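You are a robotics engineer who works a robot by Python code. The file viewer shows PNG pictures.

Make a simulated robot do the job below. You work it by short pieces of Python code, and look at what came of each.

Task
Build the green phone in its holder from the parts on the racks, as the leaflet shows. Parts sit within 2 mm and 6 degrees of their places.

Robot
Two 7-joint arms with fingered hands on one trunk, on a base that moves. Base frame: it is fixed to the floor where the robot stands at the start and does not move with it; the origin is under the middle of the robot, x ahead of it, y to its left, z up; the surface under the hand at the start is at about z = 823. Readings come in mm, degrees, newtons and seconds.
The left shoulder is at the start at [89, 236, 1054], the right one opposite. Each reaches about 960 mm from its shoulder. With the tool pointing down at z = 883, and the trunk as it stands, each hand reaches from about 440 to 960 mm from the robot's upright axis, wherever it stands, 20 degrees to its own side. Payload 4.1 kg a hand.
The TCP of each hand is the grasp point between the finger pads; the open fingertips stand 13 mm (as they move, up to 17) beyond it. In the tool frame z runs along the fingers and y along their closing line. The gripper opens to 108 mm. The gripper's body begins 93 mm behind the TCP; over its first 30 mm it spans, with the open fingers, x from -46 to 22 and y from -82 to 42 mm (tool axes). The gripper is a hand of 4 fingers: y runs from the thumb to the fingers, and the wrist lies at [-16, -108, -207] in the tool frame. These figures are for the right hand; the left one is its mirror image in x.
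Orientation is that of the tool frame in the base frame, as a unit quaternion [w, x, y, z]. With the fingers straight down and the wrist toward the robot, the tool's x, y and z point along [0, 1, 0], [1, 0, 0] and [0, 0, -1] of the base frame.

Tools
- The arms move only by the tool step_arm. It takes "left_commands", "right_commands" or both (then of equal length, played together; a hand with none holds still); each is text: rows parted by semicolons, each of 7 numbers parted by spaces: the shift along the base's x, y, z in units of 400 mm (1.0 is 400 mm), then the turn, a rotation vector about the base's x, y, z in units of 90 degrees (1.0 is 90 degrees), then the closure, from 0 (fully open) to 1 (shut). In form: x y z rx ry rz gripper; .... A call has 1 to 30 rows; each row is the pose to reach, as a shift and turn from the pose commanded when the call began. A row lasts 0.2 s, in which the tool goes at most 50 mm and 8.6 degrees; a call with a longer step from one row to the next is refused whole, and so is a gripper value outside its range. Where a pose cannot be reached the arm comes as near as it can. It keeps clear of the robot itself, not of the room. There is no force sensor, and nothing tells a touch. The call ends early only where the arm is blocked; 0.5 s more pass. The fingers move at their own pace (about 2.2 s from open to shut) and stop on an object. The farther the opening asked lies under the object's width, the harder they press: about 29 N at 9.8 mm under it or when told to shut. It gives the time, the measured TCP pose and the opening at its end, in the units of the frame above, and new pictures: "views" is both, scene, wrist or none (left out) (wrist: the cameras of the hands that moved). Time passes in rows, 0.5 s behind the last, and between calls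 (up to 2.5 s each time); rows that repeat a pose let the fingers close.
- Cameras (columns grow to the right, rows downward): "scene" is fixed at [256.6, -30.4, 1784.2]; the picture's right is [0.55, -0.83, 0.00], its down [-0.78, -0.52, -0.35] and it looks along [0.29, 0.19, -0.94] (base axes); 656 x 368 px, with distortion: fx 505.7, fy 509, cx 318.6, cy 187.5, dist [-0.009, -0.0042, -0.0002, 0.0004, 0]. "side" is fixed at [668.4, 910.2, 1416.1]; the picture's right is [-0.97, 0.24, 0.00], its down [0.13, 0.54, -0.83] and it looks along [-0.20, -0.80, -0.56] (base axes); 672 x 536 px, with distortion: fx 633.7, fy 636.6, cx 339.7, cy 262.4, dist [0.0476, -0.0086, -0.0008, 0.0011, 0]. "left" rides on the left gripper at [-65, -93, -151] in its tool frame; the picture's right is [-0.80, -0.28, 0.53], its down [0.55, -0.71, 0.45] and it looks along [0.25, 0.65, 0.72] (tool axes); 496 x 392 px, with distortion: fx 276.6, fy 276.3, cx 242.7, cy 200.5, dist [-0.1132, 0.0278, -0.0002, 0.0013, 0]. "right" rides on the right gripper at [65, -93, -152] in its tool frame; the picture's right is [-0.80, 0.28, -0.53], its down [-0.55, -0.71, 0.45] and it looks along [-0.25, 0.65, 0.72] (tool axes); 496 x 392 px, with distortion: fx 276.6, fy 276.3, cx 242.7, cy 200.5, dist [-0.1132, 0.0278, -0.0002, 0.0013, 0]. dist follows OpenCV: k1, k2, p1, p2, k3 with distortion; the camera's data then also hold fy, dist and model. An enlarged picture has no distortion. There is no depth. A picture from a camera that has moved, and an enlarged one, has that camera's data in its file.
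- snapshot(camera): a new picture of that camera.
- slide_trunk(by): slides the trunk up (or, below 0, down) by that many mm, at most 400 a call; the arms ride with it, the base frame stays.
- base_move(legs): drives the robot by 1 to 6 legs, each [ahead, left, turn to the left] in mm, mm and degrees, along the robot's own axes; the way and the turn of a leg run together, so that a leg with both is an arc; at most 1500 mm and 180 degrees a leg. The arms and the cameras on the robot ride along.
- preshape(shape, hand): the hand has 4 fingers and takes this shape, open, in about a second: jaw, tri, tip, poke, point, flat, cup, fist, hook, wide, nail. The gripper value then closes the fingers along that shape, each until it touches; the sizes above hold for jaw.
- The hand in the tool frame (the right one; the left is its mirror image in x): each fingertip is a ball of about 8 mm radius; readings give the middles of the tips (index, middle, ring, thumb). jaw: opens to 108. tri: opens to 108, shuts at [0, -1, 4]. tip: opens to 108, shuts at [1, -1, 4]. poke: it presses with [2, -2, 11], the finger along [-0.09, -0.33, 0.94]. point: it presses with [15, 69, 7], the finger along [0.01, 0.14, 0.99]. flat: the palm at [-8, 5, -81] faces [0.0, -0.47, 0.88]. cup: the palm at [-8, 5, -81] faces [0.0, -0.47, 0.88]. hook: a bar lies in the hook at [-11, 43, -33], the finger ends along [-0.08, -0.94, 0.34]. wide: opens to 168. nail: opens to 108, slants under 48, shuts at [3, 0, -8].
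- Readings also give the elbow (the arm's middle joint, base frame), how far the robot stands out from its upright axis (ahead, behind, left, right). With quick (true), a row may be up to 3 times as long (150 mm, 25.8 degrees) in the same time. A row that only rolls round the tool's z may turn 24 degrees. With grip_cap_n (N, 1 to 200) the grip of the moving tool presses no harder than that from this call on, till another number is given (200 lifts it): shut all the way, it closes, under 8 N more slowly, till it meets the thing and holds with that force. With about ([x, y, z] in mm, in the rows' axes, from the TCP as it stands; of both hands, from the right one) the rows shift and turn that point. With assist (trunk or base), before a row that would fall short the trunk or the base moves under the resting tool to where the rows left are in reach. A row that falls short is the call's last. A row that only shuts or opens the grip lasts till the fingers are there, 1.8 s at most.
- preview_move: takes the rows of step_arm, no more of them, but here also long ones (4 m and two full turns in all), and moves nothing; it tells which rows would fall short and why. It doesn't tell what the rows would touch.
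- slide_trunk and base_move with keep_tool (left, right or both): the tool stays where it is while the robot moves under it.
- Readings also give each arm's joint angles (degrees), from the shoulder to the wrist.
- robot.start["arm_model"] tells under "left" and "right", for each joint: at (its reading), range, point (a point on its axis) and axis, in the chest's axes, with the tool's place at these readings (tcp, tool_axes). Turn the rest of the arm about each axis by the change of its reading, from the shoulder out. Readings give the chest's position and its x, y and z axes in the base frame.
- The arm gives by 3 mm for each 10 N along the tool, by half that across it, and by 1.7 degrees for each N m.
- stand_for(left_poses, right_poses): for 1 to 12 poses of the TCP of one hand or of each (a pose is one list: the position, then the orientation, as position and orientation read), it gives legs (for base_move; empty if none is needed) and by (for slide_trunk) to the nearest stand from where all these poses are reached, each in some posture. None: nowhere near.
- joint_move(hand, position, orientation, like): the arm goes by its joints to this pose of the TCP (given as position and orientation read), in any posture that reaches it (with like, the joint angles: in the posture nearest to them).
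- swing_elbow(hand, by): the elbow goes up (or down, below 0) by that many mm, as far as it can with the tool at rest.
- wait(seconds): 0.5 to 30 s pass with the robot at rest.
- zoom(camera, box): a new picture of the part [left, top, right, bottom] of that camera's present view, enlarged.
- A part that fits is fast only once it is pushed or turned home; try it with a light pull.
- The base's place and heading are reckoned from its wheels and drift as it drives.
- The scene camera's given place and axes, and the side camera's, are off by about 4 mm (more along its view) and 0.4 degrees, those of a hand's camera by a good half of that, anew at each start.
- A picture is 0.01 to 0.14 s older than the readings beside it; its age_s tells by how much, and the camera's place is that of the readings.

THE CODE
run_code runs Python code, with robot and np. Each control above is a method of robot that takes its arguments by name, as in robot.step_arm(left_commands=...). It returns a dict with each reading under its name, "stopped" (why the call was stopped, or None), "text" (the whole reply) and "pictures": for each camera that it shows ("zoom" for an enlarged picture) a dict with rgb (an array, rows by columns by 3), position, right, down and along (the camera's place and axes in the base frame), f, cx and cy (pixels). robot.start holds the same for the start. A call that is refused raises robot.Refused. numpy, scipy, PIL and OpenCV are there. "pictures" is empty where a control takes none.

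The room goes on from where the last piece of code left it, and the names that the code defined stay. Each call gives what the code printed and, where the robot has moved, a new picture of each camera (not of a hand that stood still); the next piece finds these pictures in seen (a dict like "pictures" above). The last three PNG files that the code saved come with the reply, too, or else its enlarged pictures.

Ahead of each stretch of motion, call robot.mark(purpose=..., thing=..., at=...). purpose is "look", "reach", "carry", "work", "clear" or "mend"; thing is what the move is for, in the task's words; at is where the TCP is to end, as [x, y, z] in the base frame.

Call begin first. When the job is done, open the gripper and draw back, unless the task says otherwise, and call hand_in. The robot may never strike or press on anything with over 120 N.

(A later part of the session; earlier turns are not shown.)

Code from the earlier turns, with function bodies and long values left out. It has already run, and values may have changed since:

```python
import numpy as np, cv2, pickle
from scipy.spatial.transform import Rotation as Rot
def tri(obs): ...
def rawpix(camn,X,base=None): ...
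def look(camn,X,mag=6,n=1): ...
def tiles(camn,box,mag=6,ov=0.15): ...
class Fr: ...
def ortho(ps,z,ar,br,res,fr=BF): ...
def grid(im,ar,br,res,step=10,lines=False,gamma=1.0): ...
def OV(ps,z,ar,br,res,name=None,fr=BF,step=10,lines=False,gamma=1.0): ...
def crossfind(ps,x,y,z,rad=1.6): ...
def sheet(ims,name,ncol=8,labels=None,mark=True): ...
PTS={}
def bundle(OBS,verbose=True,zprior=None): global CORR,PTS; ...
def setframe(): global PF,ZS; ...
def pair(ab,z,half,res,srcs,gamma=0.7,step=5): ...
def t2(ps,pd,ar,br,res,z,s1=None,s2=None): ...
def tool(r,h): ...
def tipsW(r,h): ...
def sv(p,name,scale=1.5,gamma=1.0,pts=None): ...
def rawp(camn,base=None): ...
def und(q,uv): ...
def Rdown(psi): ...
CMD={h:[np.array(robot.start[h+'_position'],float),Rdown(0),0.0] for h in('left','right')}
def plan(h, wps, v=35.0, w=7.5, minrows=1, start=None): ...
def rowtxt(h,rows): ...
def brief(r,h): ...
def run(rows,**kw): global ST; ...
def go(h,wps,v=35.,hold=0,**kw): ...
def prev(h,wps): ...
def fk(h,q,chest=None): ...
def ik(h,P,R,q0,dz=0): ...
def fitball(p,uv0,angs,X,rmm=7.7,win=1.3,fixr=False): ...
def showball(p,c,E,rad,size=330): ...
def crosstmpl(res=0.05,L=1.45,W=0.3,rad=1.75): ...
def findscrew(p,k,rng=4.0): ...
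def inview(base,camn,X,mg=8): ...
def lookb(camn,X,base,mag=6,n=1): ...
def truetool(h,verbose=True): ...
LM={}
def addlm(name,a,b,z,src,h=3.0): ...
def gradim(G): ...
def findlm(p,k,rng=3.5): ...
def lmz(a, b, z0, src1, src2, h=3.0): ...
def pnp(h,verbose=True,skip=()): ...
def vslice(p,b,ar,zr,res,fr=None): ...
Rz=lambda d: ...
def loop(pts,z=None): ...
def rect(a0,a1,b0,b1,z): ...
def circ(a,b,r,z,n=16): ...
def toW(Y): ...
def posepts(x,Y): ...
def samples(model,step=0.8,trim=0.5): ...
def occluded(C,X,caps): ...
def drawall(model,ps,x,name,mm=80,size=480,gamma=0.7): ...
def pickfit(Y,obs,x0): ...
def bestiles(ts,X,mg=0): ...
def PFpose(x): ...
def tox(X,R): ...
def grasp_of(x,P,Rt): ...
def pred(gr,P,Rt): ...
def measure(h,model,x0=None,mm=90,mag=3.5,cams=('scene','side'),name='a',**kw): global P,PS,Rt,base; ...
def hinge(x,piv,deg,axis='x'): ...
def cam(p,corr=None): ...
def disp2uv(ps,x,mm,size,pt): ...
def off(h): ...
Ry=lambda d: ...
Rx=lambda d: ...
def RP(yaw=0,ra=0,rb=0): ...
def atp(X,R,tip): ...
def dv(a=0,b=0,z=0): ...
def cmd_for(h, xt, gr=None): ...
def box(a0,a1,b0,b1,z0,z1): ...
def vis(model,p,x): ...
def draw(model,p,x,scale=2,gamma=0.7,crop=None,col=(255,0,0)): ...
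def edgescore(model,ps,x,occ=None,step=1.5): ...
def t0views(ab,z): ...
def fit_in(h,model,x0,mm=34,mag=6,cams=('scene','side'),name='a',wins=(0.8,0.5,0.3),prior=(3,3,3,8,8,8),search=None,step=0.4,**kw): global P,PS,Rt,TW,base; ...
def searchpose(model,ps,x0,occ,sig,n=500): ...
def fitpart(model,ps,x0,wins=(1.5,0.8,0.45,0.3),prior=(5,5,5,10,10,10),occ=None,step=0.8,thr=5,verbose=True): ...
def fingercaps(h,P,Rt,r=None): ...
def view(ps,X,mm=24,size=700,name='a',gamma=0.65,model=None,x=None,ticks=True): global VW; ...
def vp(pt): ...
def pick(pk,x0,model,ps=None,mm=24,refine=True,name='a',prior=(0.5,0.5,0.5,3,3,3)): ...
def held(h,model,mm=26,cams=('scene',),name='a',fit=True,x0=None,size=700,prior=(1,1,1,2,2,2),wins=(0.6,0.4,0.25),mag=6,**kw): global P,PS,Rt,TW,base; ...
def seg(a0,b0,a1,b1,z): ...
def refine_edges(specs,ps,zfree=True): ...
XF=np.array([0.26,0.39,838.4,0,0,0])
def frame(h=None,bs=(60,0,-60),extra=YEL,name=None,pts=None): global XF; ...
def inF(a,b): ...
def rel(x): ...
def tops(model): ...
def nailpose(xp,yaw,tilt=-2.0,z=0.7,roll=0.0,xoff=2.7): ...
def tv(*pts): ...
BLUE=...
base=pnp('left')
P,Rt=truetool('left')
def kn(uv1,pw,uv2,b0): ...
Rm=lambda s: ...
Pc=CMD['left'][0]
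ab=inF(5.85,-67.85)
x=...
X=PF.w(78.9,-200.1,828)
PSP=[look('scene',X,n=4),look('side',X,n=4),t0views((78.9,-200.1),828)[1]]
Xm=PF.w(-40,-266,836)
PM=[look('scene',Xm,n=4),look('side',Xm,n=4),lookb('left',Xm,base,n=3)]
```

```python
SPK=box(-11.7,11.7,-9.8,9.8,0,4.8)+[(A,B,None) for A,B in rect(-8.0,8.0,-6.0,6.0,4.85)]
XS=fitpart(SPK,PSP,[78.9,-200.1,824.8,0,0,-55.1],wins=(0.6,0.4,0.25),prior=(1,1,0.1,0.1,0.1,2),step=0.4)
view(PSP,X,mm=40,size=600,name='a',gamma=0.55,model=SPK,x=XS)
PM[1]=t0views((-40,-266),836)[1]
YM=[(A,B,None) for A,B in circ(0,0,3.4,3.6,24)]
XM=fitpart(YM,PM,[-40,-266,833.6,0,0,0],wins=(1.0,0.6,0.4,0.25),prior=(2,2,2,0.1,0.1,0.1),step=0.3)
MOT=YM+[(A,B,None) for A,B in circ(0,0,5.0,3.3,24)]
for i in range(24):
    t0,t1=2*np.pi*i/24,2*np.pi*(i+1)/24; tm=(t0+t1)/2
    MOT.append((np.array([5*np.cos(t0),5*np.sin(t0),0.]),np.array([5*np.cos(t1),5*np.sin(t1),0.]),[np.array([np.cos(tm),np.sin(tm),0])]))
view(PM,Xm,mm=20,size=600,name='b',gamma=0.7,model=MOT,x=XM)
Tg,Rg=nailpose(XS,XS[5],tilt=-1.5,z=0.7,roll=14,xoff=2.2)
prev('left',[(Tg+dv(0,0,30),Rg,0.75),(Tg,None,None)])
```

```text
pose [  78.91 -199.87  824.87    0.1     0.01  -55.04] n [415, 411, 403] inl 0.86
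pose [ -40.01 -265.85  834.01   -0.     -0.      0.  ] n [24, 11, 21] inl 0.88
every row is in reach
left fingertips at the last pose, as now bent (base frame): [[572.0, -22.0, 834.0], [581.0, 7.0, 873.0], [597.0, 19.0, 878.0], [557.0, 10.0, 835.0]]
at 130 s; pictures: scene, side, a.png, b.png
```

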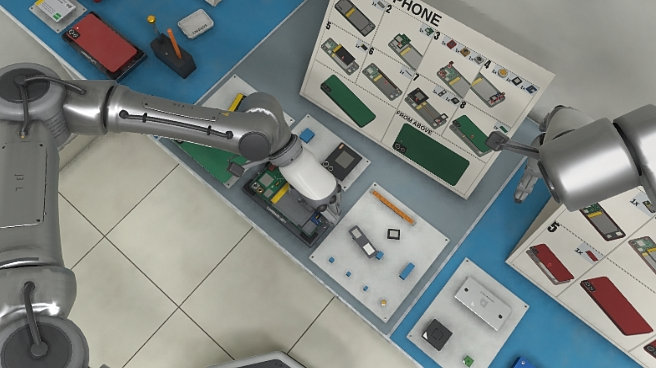

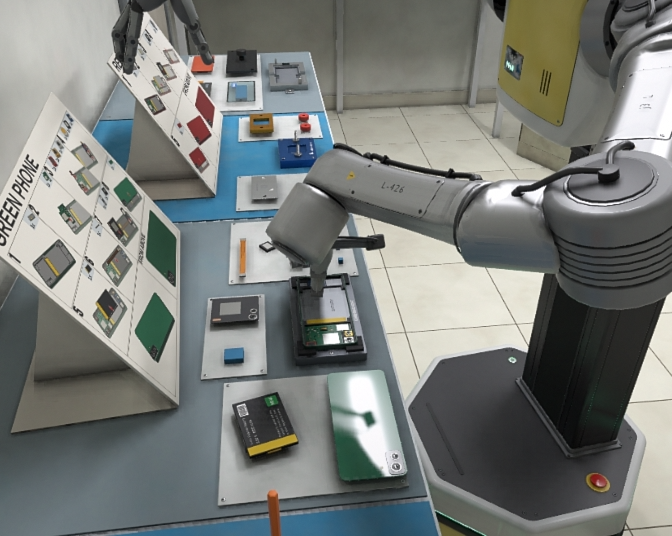

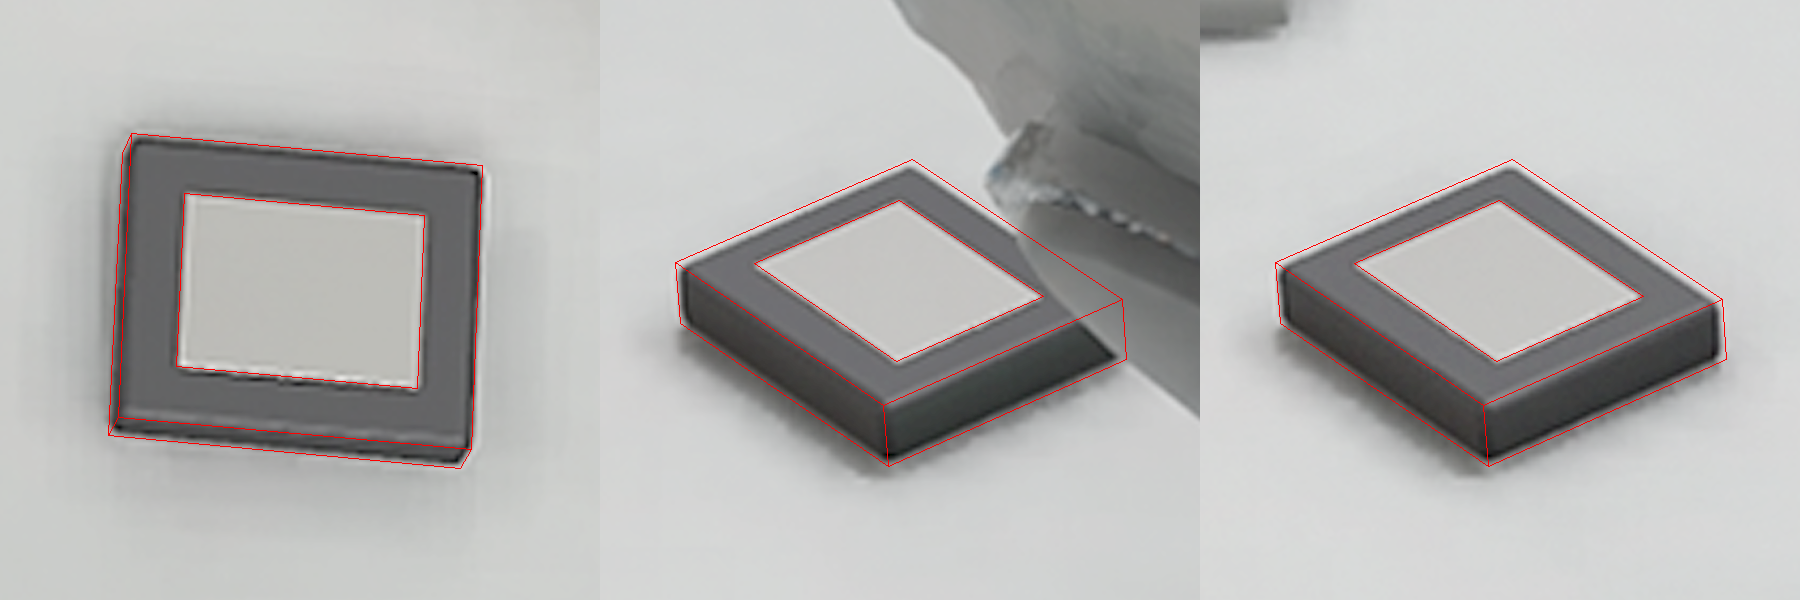

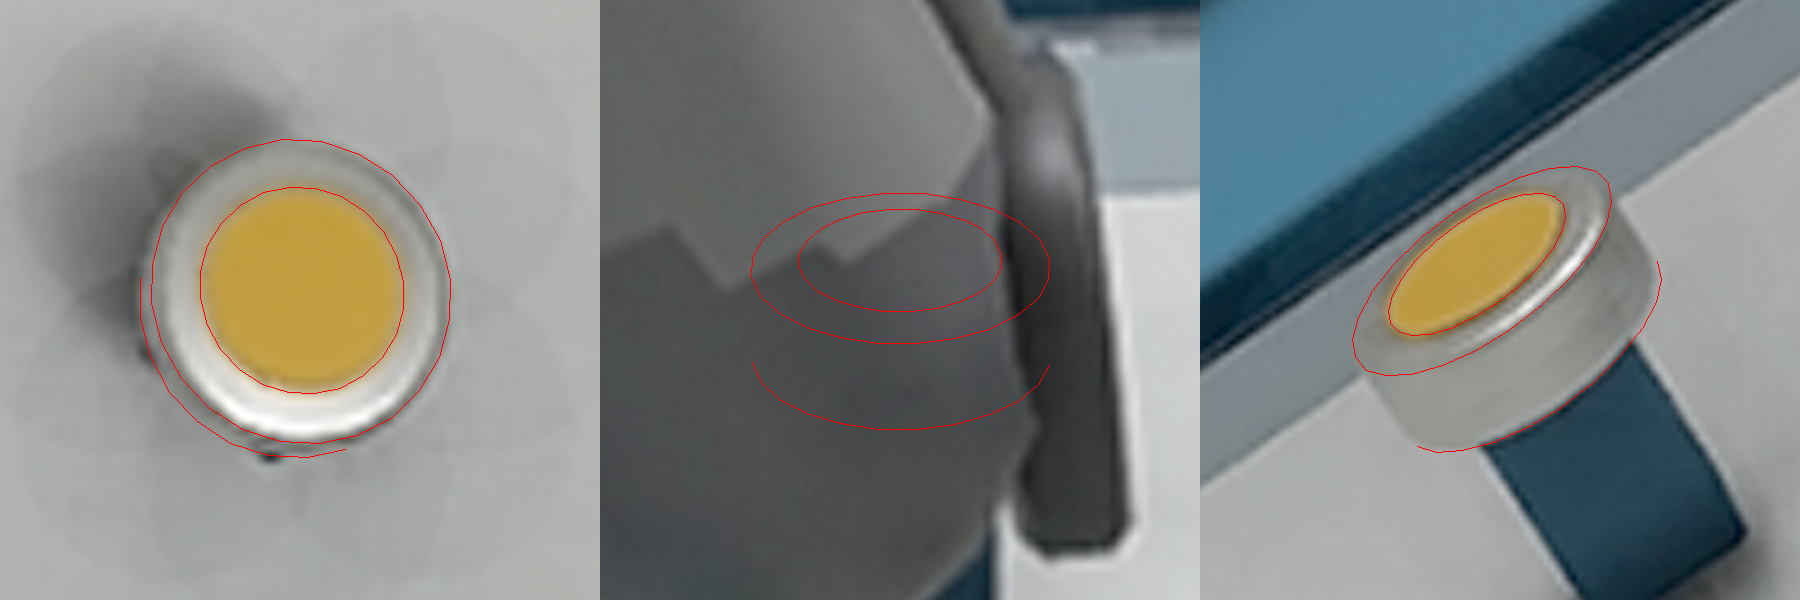

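```python
SPK=box(-11.6,11.6,-9.7,9.7,0,4.65)+[(A,B,None) for A,B in rect(-8.0,8.0,-6.0,6.0,4.9)]
Pc=CMD['left'][0]
Pp=Pc+dv(-1.0,-19.0,-8.0)
robot.mark(purpose='work',thing='blue board',at=[float(v) for v in Pp])
go('left',[(Pc+dv(-1.0,-19.0,-1.5),None,None,10),(Pp,None,None,2.3)],hold=0,grip_cap_n=5)
base=pnp('left');P,Rt=truetool('left')
robot.mark(purpose='reach',thing='speaker',at=[float(v) for v in Tg])
Ph=Tg+dv(1.5,0,10)
R0=CMD['left'][1]; rv=Rot.from_matrix(Rg@R0.T).as_rotvec()
Rm=lambda s:Rot.from_rotvec(rv*s).as_matrix()@R0
go('left',[(Pp+dv(0,0,8),None,None,8),(Pp+dv(2,-4,20),None,None,14),(Ph+dv(-8,15,26),Rm(0.85),0.76,28),(Ph+dv(0,0,7),Rg,0.76,14),(Ph,None,None,4)],hold=0)
x=held('left',SPK,x0=XS,mm=50,cams=('scene','side'),size=600)
print('err',PF.l(P)-PF.l(Tg),P[2]-Tg[2])
```

```text
left t 131.8 stop None P [506.2 114.8 844.9] PF [  6.42 -85.16] dP [-1.54 -0.31  2.11] dR [ 0.02 -0.17  0.07] open 19.2 g 0.820 tips [-2.3, 16.9, -7.1] [-0.3, -17.9, -9.4]
pnp ['S10', 'S5', 'S6', 'S7', 'S9', 'ts4', 'tx2', 'tx3', 'ls3', 'po5'] res 0.07 corr [ 0.14  0.13 -0.04] [ 0.35 -0.53  0.38]
true TCP PF [  5.84 -85.43] z 844.14 minus cmd (a,b,z) [-2.07 -0.77] 1.34 dR [-0.07 -0.14  0.15]
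left t 135.0 stop None P [566.4  -7.1 837.4] PF [  81.57 -198.46] dP [-0.24 -0.35  2.38] dR [ 0.18  0.14 -0.02] open 24.7 g 0.760 tips [-1.8, 19.5, -7.5] [0.5, -21.5, -8.9]
pnp ['S7', 'S8', 'ls1', 'ls2', 'ls3', 'ls4', 'ls5', 'ls6', 'po2', 'po3', 'po4', 'sp1', 'sp2', 'sp4', 'pc1'] res 0.21 corr [ 0.1 -0.  -0. ] [ 1.73 -1.98  0.74]
true TCP PF [  79.3  -197.82] z 835.81 minus cmd (a,b,z) [-2.47  0.26] 0.79 dR [ 0.08  0.2  -0.12]
pred [  78.91 -199.87  824.87    0.1     0.01  -55.04]
pose [  78.93 -199.94  824.87    0.63    0.78  -54.8 ] n [346, 399, 279] inl 0.91
tips [  90.4  -213.62] 844.0 [  69.08 -178.5 ] 843.8
err [-0.97  0.26] 10.788690011815333
at 135 s; pictures: scene, left, side, a.png
```

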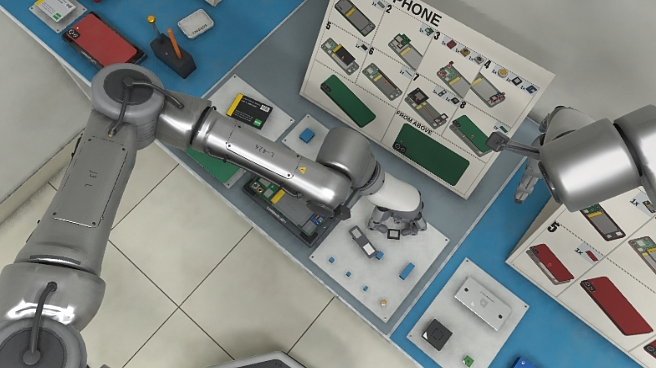

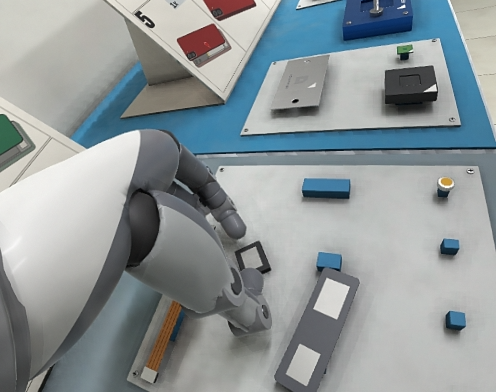

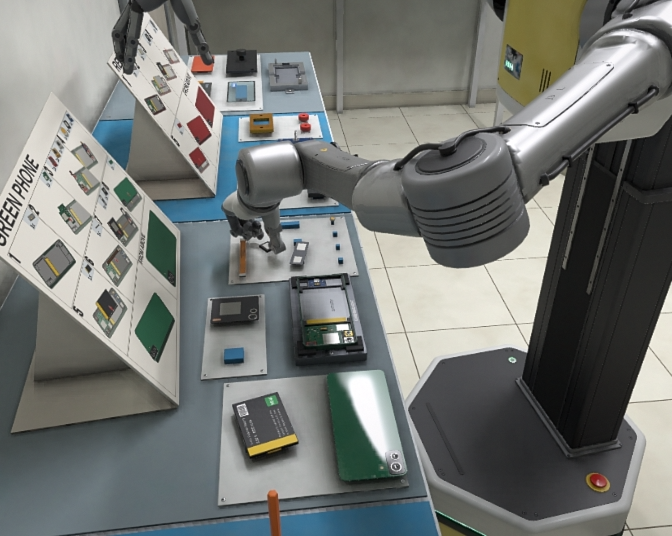

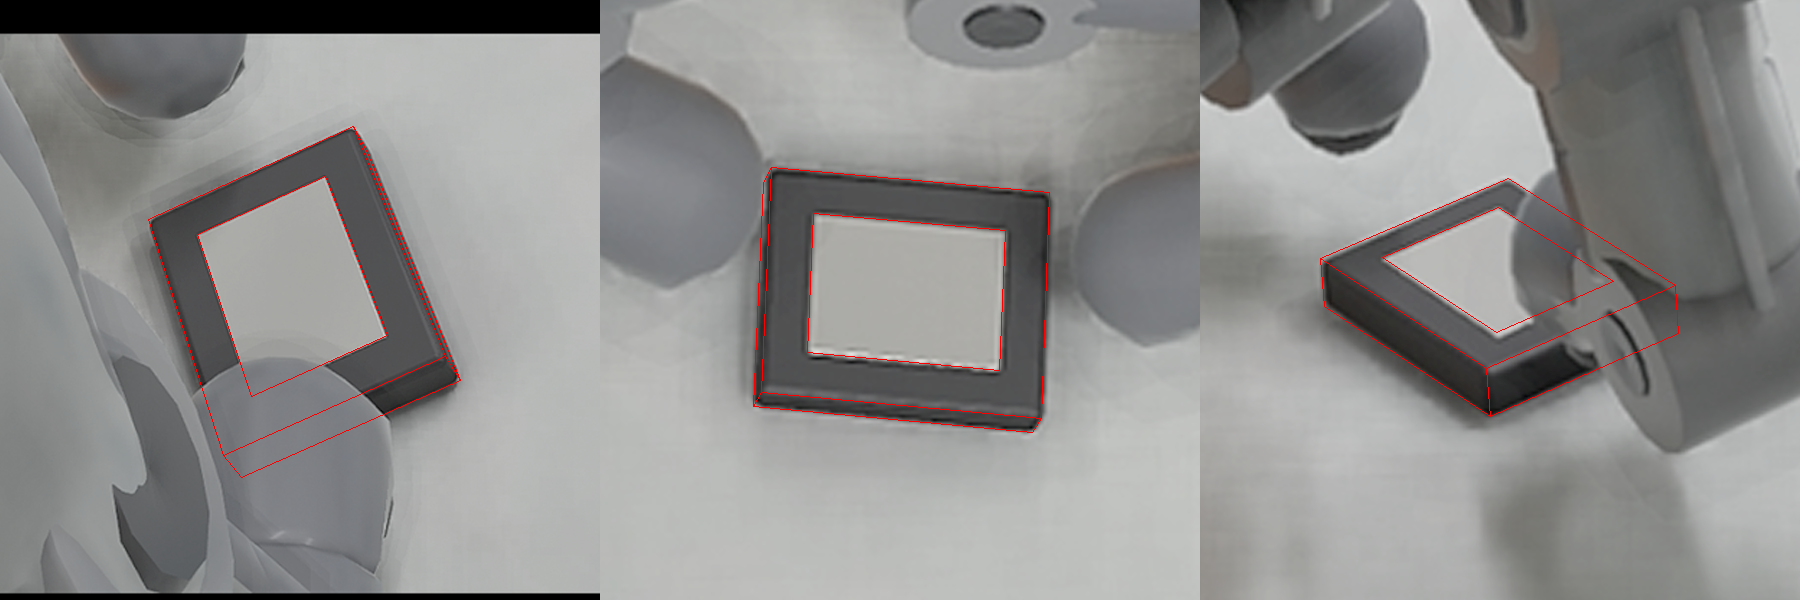

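```python
for k in('sp1','sp2','sp3','sp4'):
    LM.pop(k,None); PTS.pop(k,None)
Tg,Rg=nailpose(XS,XS[5],tilt=-1.5,z=0.7,roll=14,xoff=0.2)
Tg=Tg+Rg@np.array([0,0.8,0])
Pg=CMD['left'][0]-(P-Tg)+dv(0,0,-1.6)
go('left',[(Pg+dv(0,0,6),None,None,3.5),(Pg,None,None,2.1),(None,None,None),(None,None,1.0)],hold=1,grip_cap_n=5)
x=held('left',SPK,x0=XS,mm=44,wins=(1.0,0.6,0.3),prior=(2,2,1,3,3,4),cams=('scene','side'),size=600)
```

```text
left t 137.2 stop None P [565.4  -8.6 827. ] PF [  80.77 -200.07] dP [-0.81  0.14  3.87] dR [ 0.08 -0.01 -0.11] open 19.7 g 1.000 tips [-2.2, 16.1, -7.4] [-1.5, -17.9, -8.6]
pnp ['S7', 'S8', 'ls1', 'ls2', 'ls3', 'ls4', 'ls6', 'po2', 'po3', 'po4', 'pc1', 'po5'] res 0.24 corr [ 0.14 -0.03  0.05] [ 0.64 -0.67  0.24]
true TCP PF [  79.61 -199.63] z 825.22 minus cmd (a,b,z) [-1.98  0.47] 2.09 dR [ 0.04  0.11 -0.17]
pred [  78.91 -199.87  824.87    0.1     0.01  -55.04]
pose [  79.09 -200.36  824.88    0.61    0.7   -55.22] n [288, 317, 239] inl 0.83
tips [  88.41 -212.89] 833.3 [  69.8 -184.4] 833.5
at 137 s; pictures: scene, left, side, a.png
```

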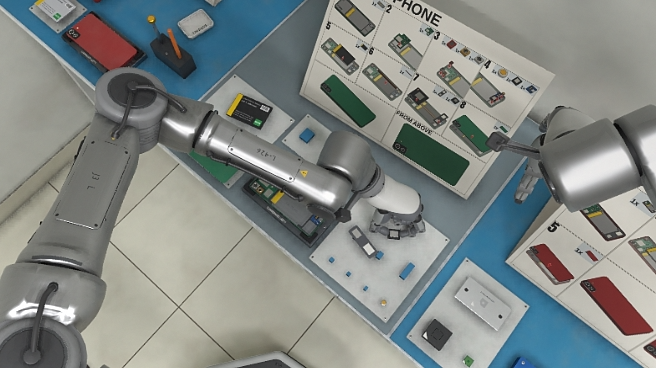

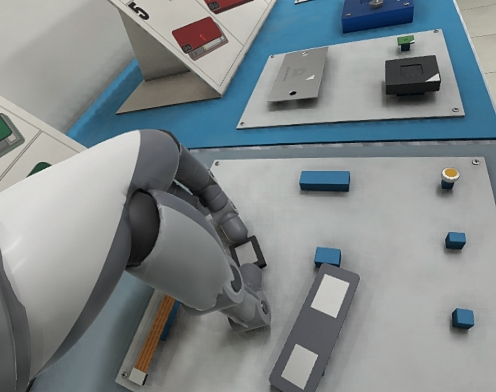

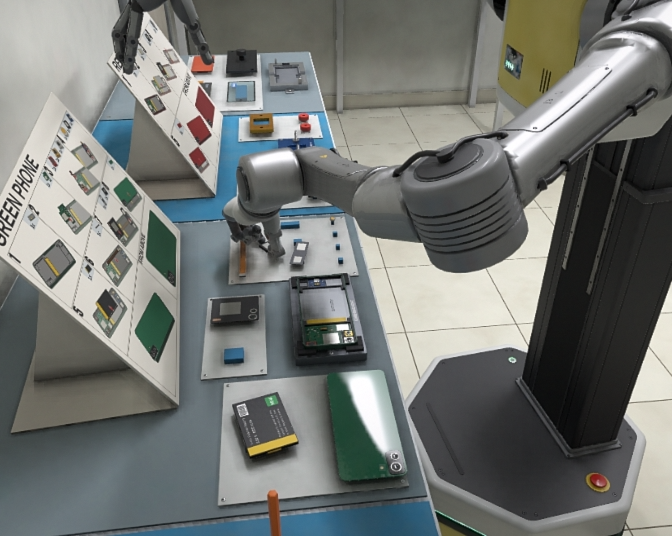

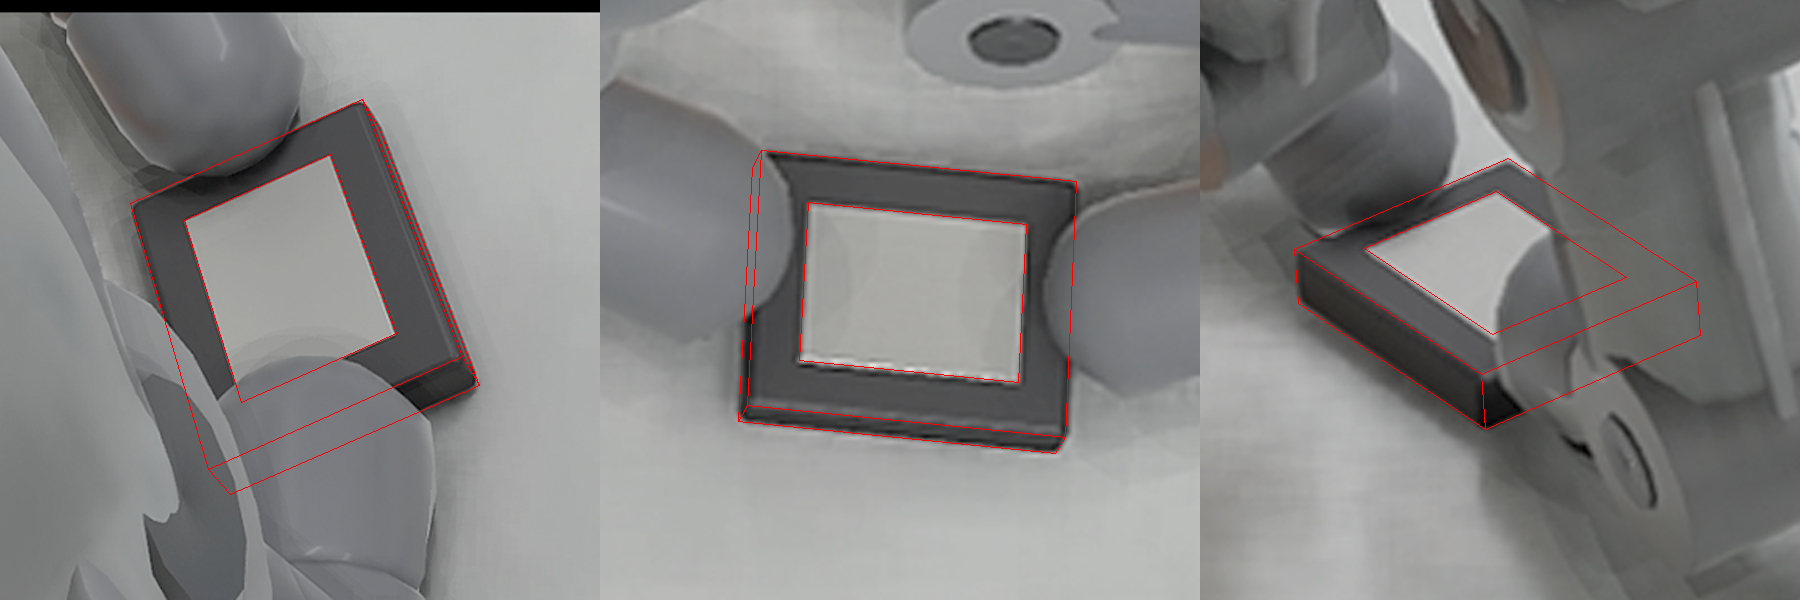

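```python
GR=grasp_of(x,P,Rt)
ab=inF(-20.4,-67.85)
Pn,Rn=cmd_for('left',[ab[0],ab[1],853.0,0,0,XF[5]])
Pn=Pn+dv(0,0,1.5)
P0=CMD['left'][0]; R0=CMD['left'][1]; rv=Rot.from_matrix(Rn@R0.T).as_rotvec()
Rm=lambda s:Rot.from_rotvec(rv*s).as_matrix()@R0
robot.mark(purpose='carry',thing='speaker',at=[float(v) for v in Pn+dv(0,0,-8)])
go('left',[(P0+dv(0,0,24),None,None,8),(P0+0.1*(Pn-P0)*[1,1,0]+dv(0,0,38),Rm(0.13),None,22),(Pn+dv(5,-8,11),Rn,None,24),(Pn+dv(0,0,3),None,None,8),(Pn,None,None,3)],hold=1)
base=pnp('left');P,Rt=truetool('left'); xp=pred(GR,P,Rt)
x=held('left',SPK,x0=xp+[0,0,-3,0,0,0],mm=44,wins=(1.5,1.0,0.6,0.3),prior=(2,2,3,8,8,6),cams=('scene','side'),size=600)
frame('left',pts=[(-30,-70),(-30,-40),(0,-79)]); print(rel(x))
```

```text
left t 140.6 stop None P [483.2 136.3 855.1] PF [-19.11 -66.74] dP [-0.03  0.64  2.36] dR [-0.14  0.22 -0.23] open 16.6 g 1.000 tips [-1.3, 15.2, -7.8] [-1.5, -17.9, -8.6]
pnp ['H2', 'S5', 'S6', 'S7', 'S8', 'S9', 'tx1', 'tx2', 'tx3', 'ls1', 'ls2', 'ls3', 'ls4', 'ls5', 'ls6', 'po2'] res 0.10 corr [ 0.16  0.14 -0.04] [ 1.12 -0.33 -0.43]
true TCP PF [-21.   -66.71] z 853.25 minus cmd (a,b,z) [-2.    0.66] 0.51 dR [ 0.    0.24 -0.25]
pnp ['H2', 'S5', 'S6', 'S7', 'S8', 'S9', 'tx1', 'tx2', 'tx3', 'ls1', 'ls2', 'ls3', 'ls4', 'ls5', 'ls6', 'po2'] res 0.10 corr [ 0.16  0.14 -0.04] [ 1.11 -0.33 -0.43]
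true TCP PF [-21.   -66.71] z 853.25 minus cmd (a,b,z) [-2.    0.66] 0.51 dR [ 0.    0.24 -0.25]
pred [-20.7  -67.56 849.92   0.05   0.16   0.03]
pose [-21.62 -69.06 851.57  -3.21  -0.86  -1.6 ] n [207, 254, 97] inl 0.64
tips [ -6.08 -65.98] 861.6 [-39.19 -66.01] 861.3
pose [ -0.38   0.27 838.4   -0.01  -0.     0.05] n [288, 341, 133, 75, 89, 113] inl 0.67
[-21.3  -69.31  13.17  -3.21  -0.86  -1.65]
at 141 s; pictures: scene, left, side, a.png
```

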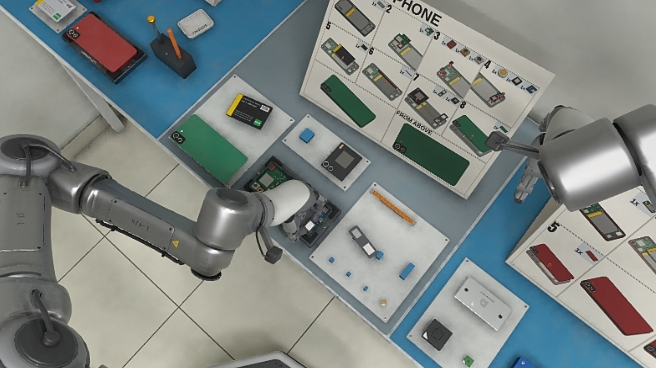

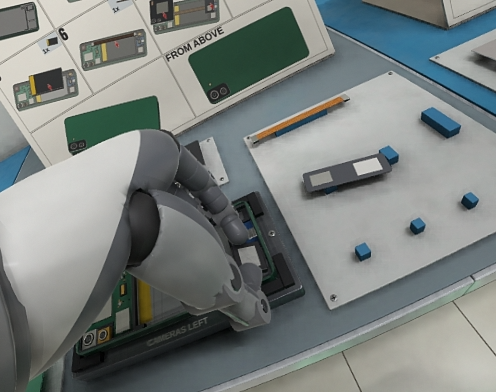

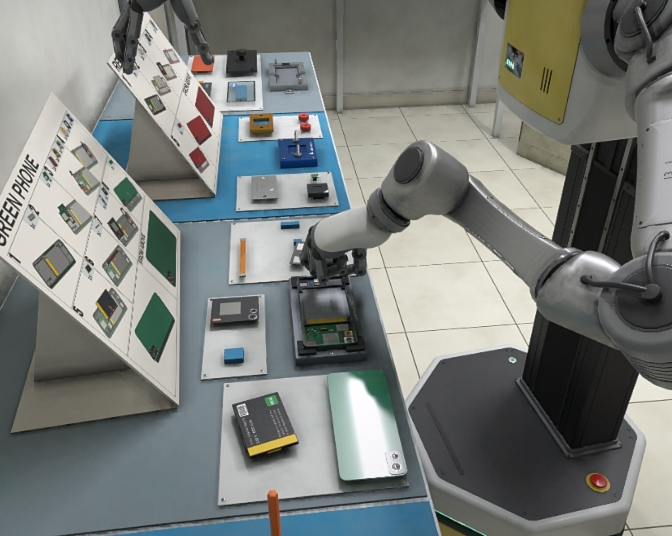

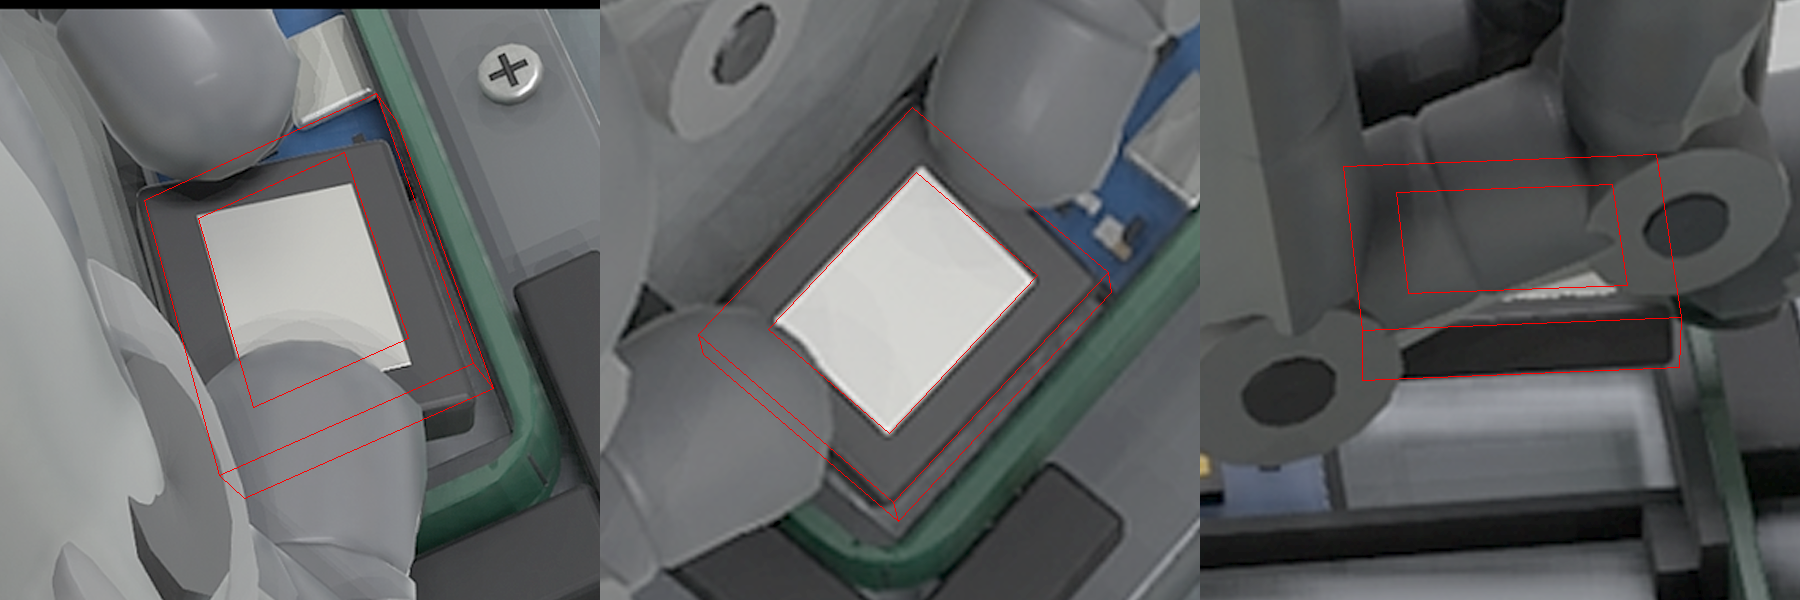

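```python
z=4.9
x=pick([((8,6,z),(196,214)),((8,-6,z),(351,182)),((-8,-6,z),(411,365)),((8,6,z),(922,165)),((8,-6,z),(1037,279)),((-8,-6,z),(886,434)),((-8,6,z),(775,320))],x,SPK,mm=44,name='c')
print(rel(x),P)
```

```text
picked [-20.67 -66.49 848.9   19.81  -0.33  -2.09] res 0.15
pose [-20.79 -66.52 848.96  20.01   0.46  -1.67] n [236, 270, 115] inl 0.86
[-20.46 -66.77  10.56  20.01   0.46  -1.72] [481.33 136.57 853.25]
at 141 s; pictures: c.png
```

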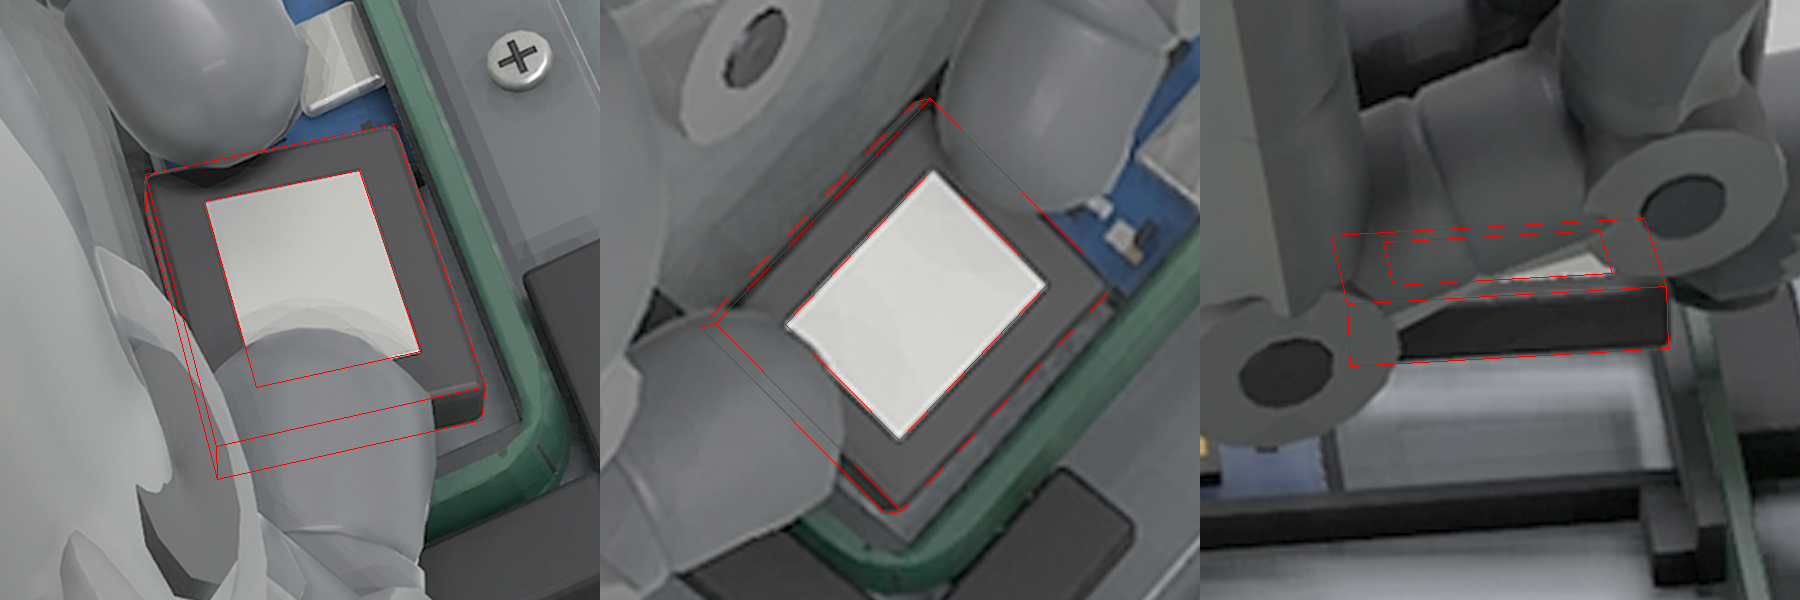

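```python
GR=grasp_of(x,P,Rt)
ab=inF(-20.4,-67.8)
Pn,Rn=cmd_for('left',[ab[0],ab[1],846.0,3,0,XF[5]])
print(PF.l(Pn),Pn[2]); prev('left',[(Pn,Rn,None)])
go('left',[(Pn+dv(0,0,1.5),Rn,None,3),(Pn,None,None,2)],hold=0)
x=held('left',SPK,mm=44,wins=(1.5,1.0,0.6,0.3),prior=(2,2,3,8,8,6),cams=('scene','side'),size=600)
frame('left',pts=[(-30,-70),(-30,-40),(0,-79)]); print(rel(x))
```

```text
[-18.96 -67.14] 849.6514935286274
every row is in reach
left fingertips at the last pose, as now bent (base frame): [[498.0, 136.0, 858.0], [480.0, 174.0, 895.0], [480.0, 193.0, 893.0], [465.0, 141.0, 858.0]]
left t 142.4 stop None P [482.8 136.4 851.2] PF [-19.52 -66.7 ] dP [-0.5   0.51  1.55] dR [-0.07  0.07 -0.05] open 16.7 g 1.000 tips [-1.3, 15.2, -7.8] [-0.9, -17.2, -9.7]
pnp ['H2', 'S5', 'S6', 'S7', 'S8', 'S9', 'ts2', 'tx1', 'tx2', 'ls1', 'ls2', 'ls3', 'ls4', 'ls5', 'ls6', 'po2', 'po5'] res 0.19 corr [0.1 0.1 0. ] [-0.03  0.5   0.02]
true TCP PF [-21.   -66.61] z 850.34 minus cmd (a,b,z) [-2.04  0.54] 0.69 dR [ 0.06  0.04 -0.09]
pred [-20.74 -67.66 846.18   3.09  -0.11   0.26]
pose [-20.68 -68.04 845.17  -4.23  -1.38   0.  ] n [204, 335, 0] inl 0.75
tips [ -6.21 -62.95] 858.2 [-38.66 -63.1 ] 858.5
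pose [ -0.38   0.33 838.39  -0.    -0.     0.04] n [278, 384, 192, 68, 68, 113] inl 0.74
[-20.35 -68.36   6.77  -4.23  -1.38  -0.04]
at 142 s; pictures: scene, left, side, a.png
```

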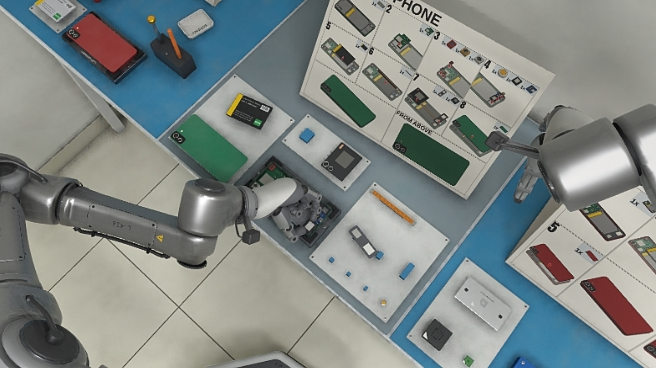

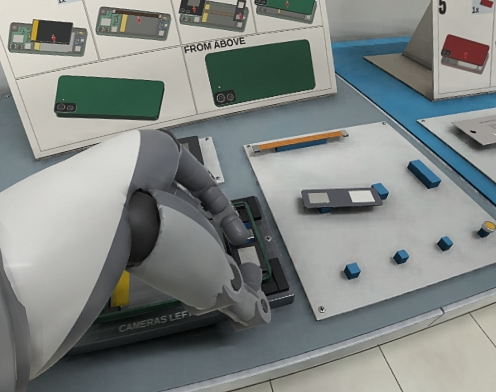

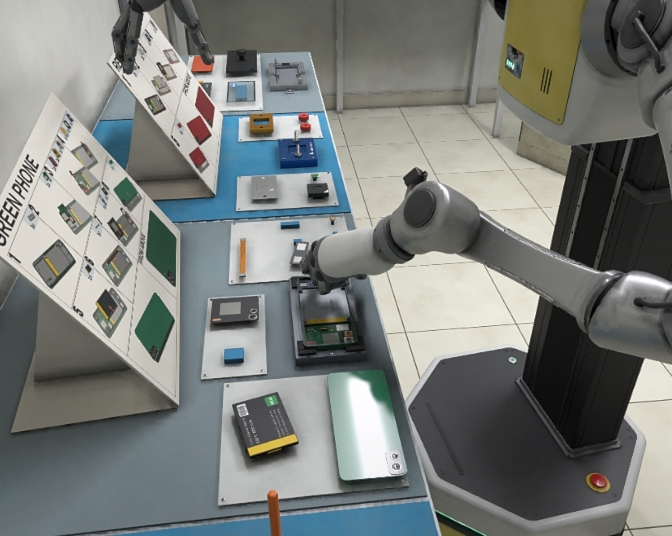

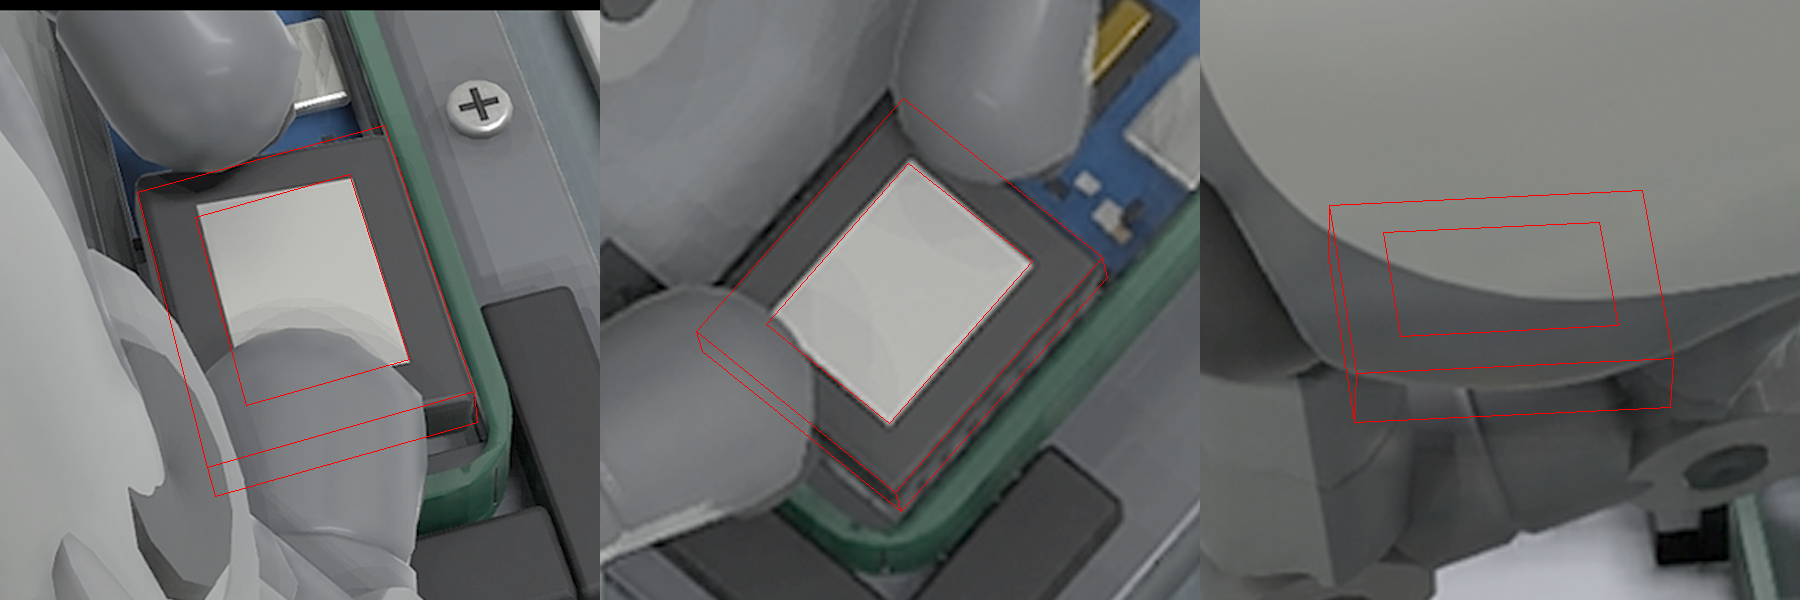

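```python
xp=pred(GR,P,Rt)
x=pick([((8,6,z),(196,205)),((8,-6,z),(351,178)),((-8,-6,z),(409,362)),((8,6,z),(908,158)),((8,-6,z),(1032,263)),((-8,-6,z),(888,426))],xp,SPK,mm=44,name='c')
print(rel(x),P)
```

```text
picked [-20.79 -67.25 845.98   5.17  -1.21  -0.3 ] res 0.09
pose [-20.8  -67.28 846.01   5.19  -0.57  -0.11] n [226, 324, 0] inl 0.77
[-20.47 -67.6    7.61   5.19  -0.57  -0.15] [481.34 136.68 850.34]
at 142 s; pictures: c.png
```

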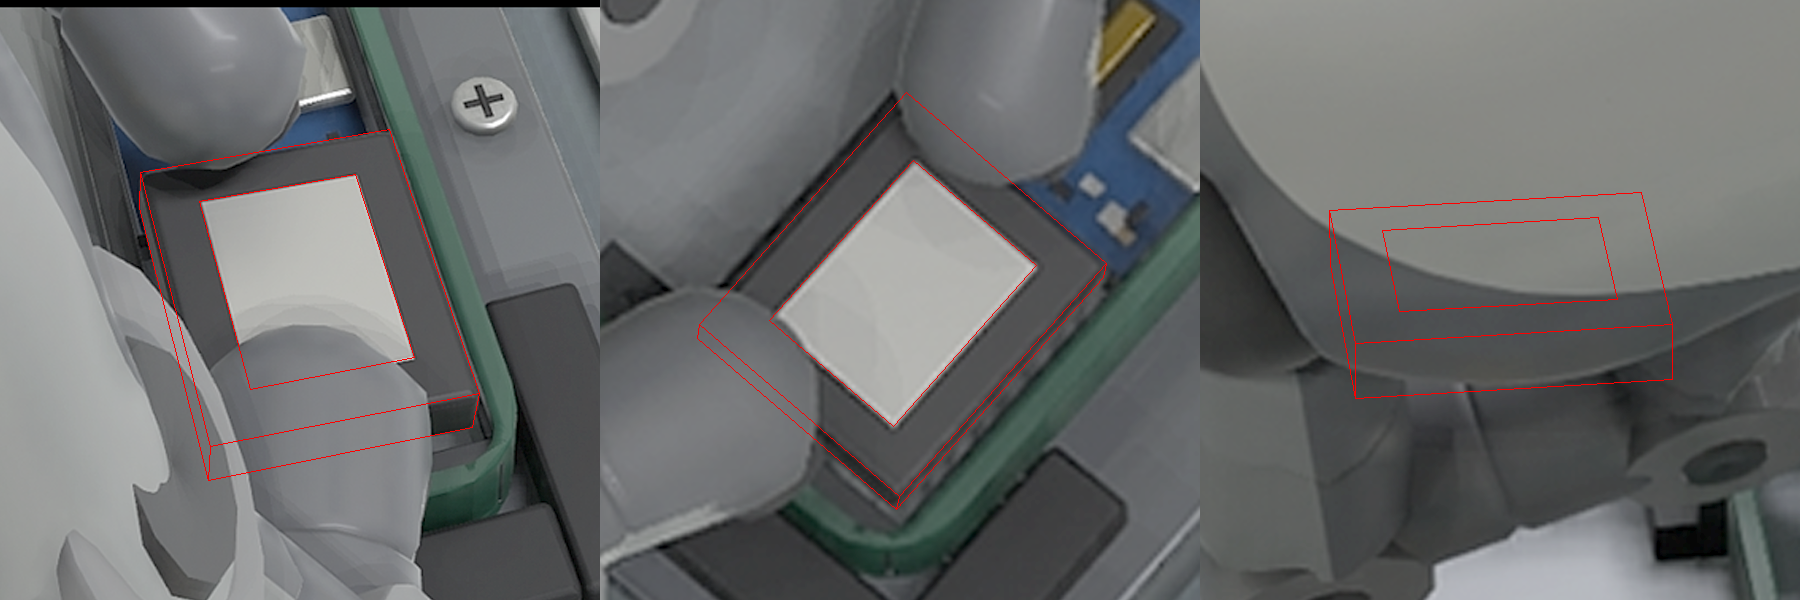

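```python
GR=grasp_of(x,P,Rt)
Pc=CMD['left'][0]
go('left',[(Pc+dv(0.05,-0.05,-3.9),None,None,1.4)],hold=0)
x=held('left',SPK,mm=44,wins=(0.6,0.4,0.25),prior=(1,1,1,3,3,3),cams=('scene',),size=700)
frame('left',pts=[(-30,-70),(-30,-40),(0,-79)]); print(rel(x))
```

```text
left t 143.3 stop None P [482.5 137.1 849.2] PF [-19.91 -66.04] dP [-0.84  1.27  3.45] dR [-0.07  0.07 -0.05] open 17.2 g 1.000 tips [-1.3, 15.2, -7.8] [-0.9, -17.2, -9.7]
pnp ['H2', 'S5', 'S6', 'S7', 'S8', 'S9', 'ts2', 'tx1', 'tx2', 'ls1', 'ls2', 'ls3', 'ls4', 'ls5', 'ls6', 'po2', 'po5'] res 0.21 corr [-0.04  0.17  0.02] [ 0.15 -0.07 -0.29]
true TCP PF [-21.47 -67.56] z 847.22 minus cmd (a,b,z) [-2.56 -0.37] 1.46 dR [ 0.05 -0.   -0.1 ]
pred [-21.27 -68.24 842.89   5.18  -0.61  -0.11]
pose [-21.17 -68.48 843.33   1.34   0.16  -0.13] n [215, 322] inl 0.87
tips [ -6.68 -63.91] 855.1 [-39.14 -64.06] 855.4
pose [ -0.37  -0.35 838.4   -0.01  -0.    -0.02] n [291, 409, 212, 69, 65, 116] inl 0.76
[-20.78 -68.13   4.93   1.34   0.16  -0.11]
at 143 s; pictures: scene, left, side, a.png
```

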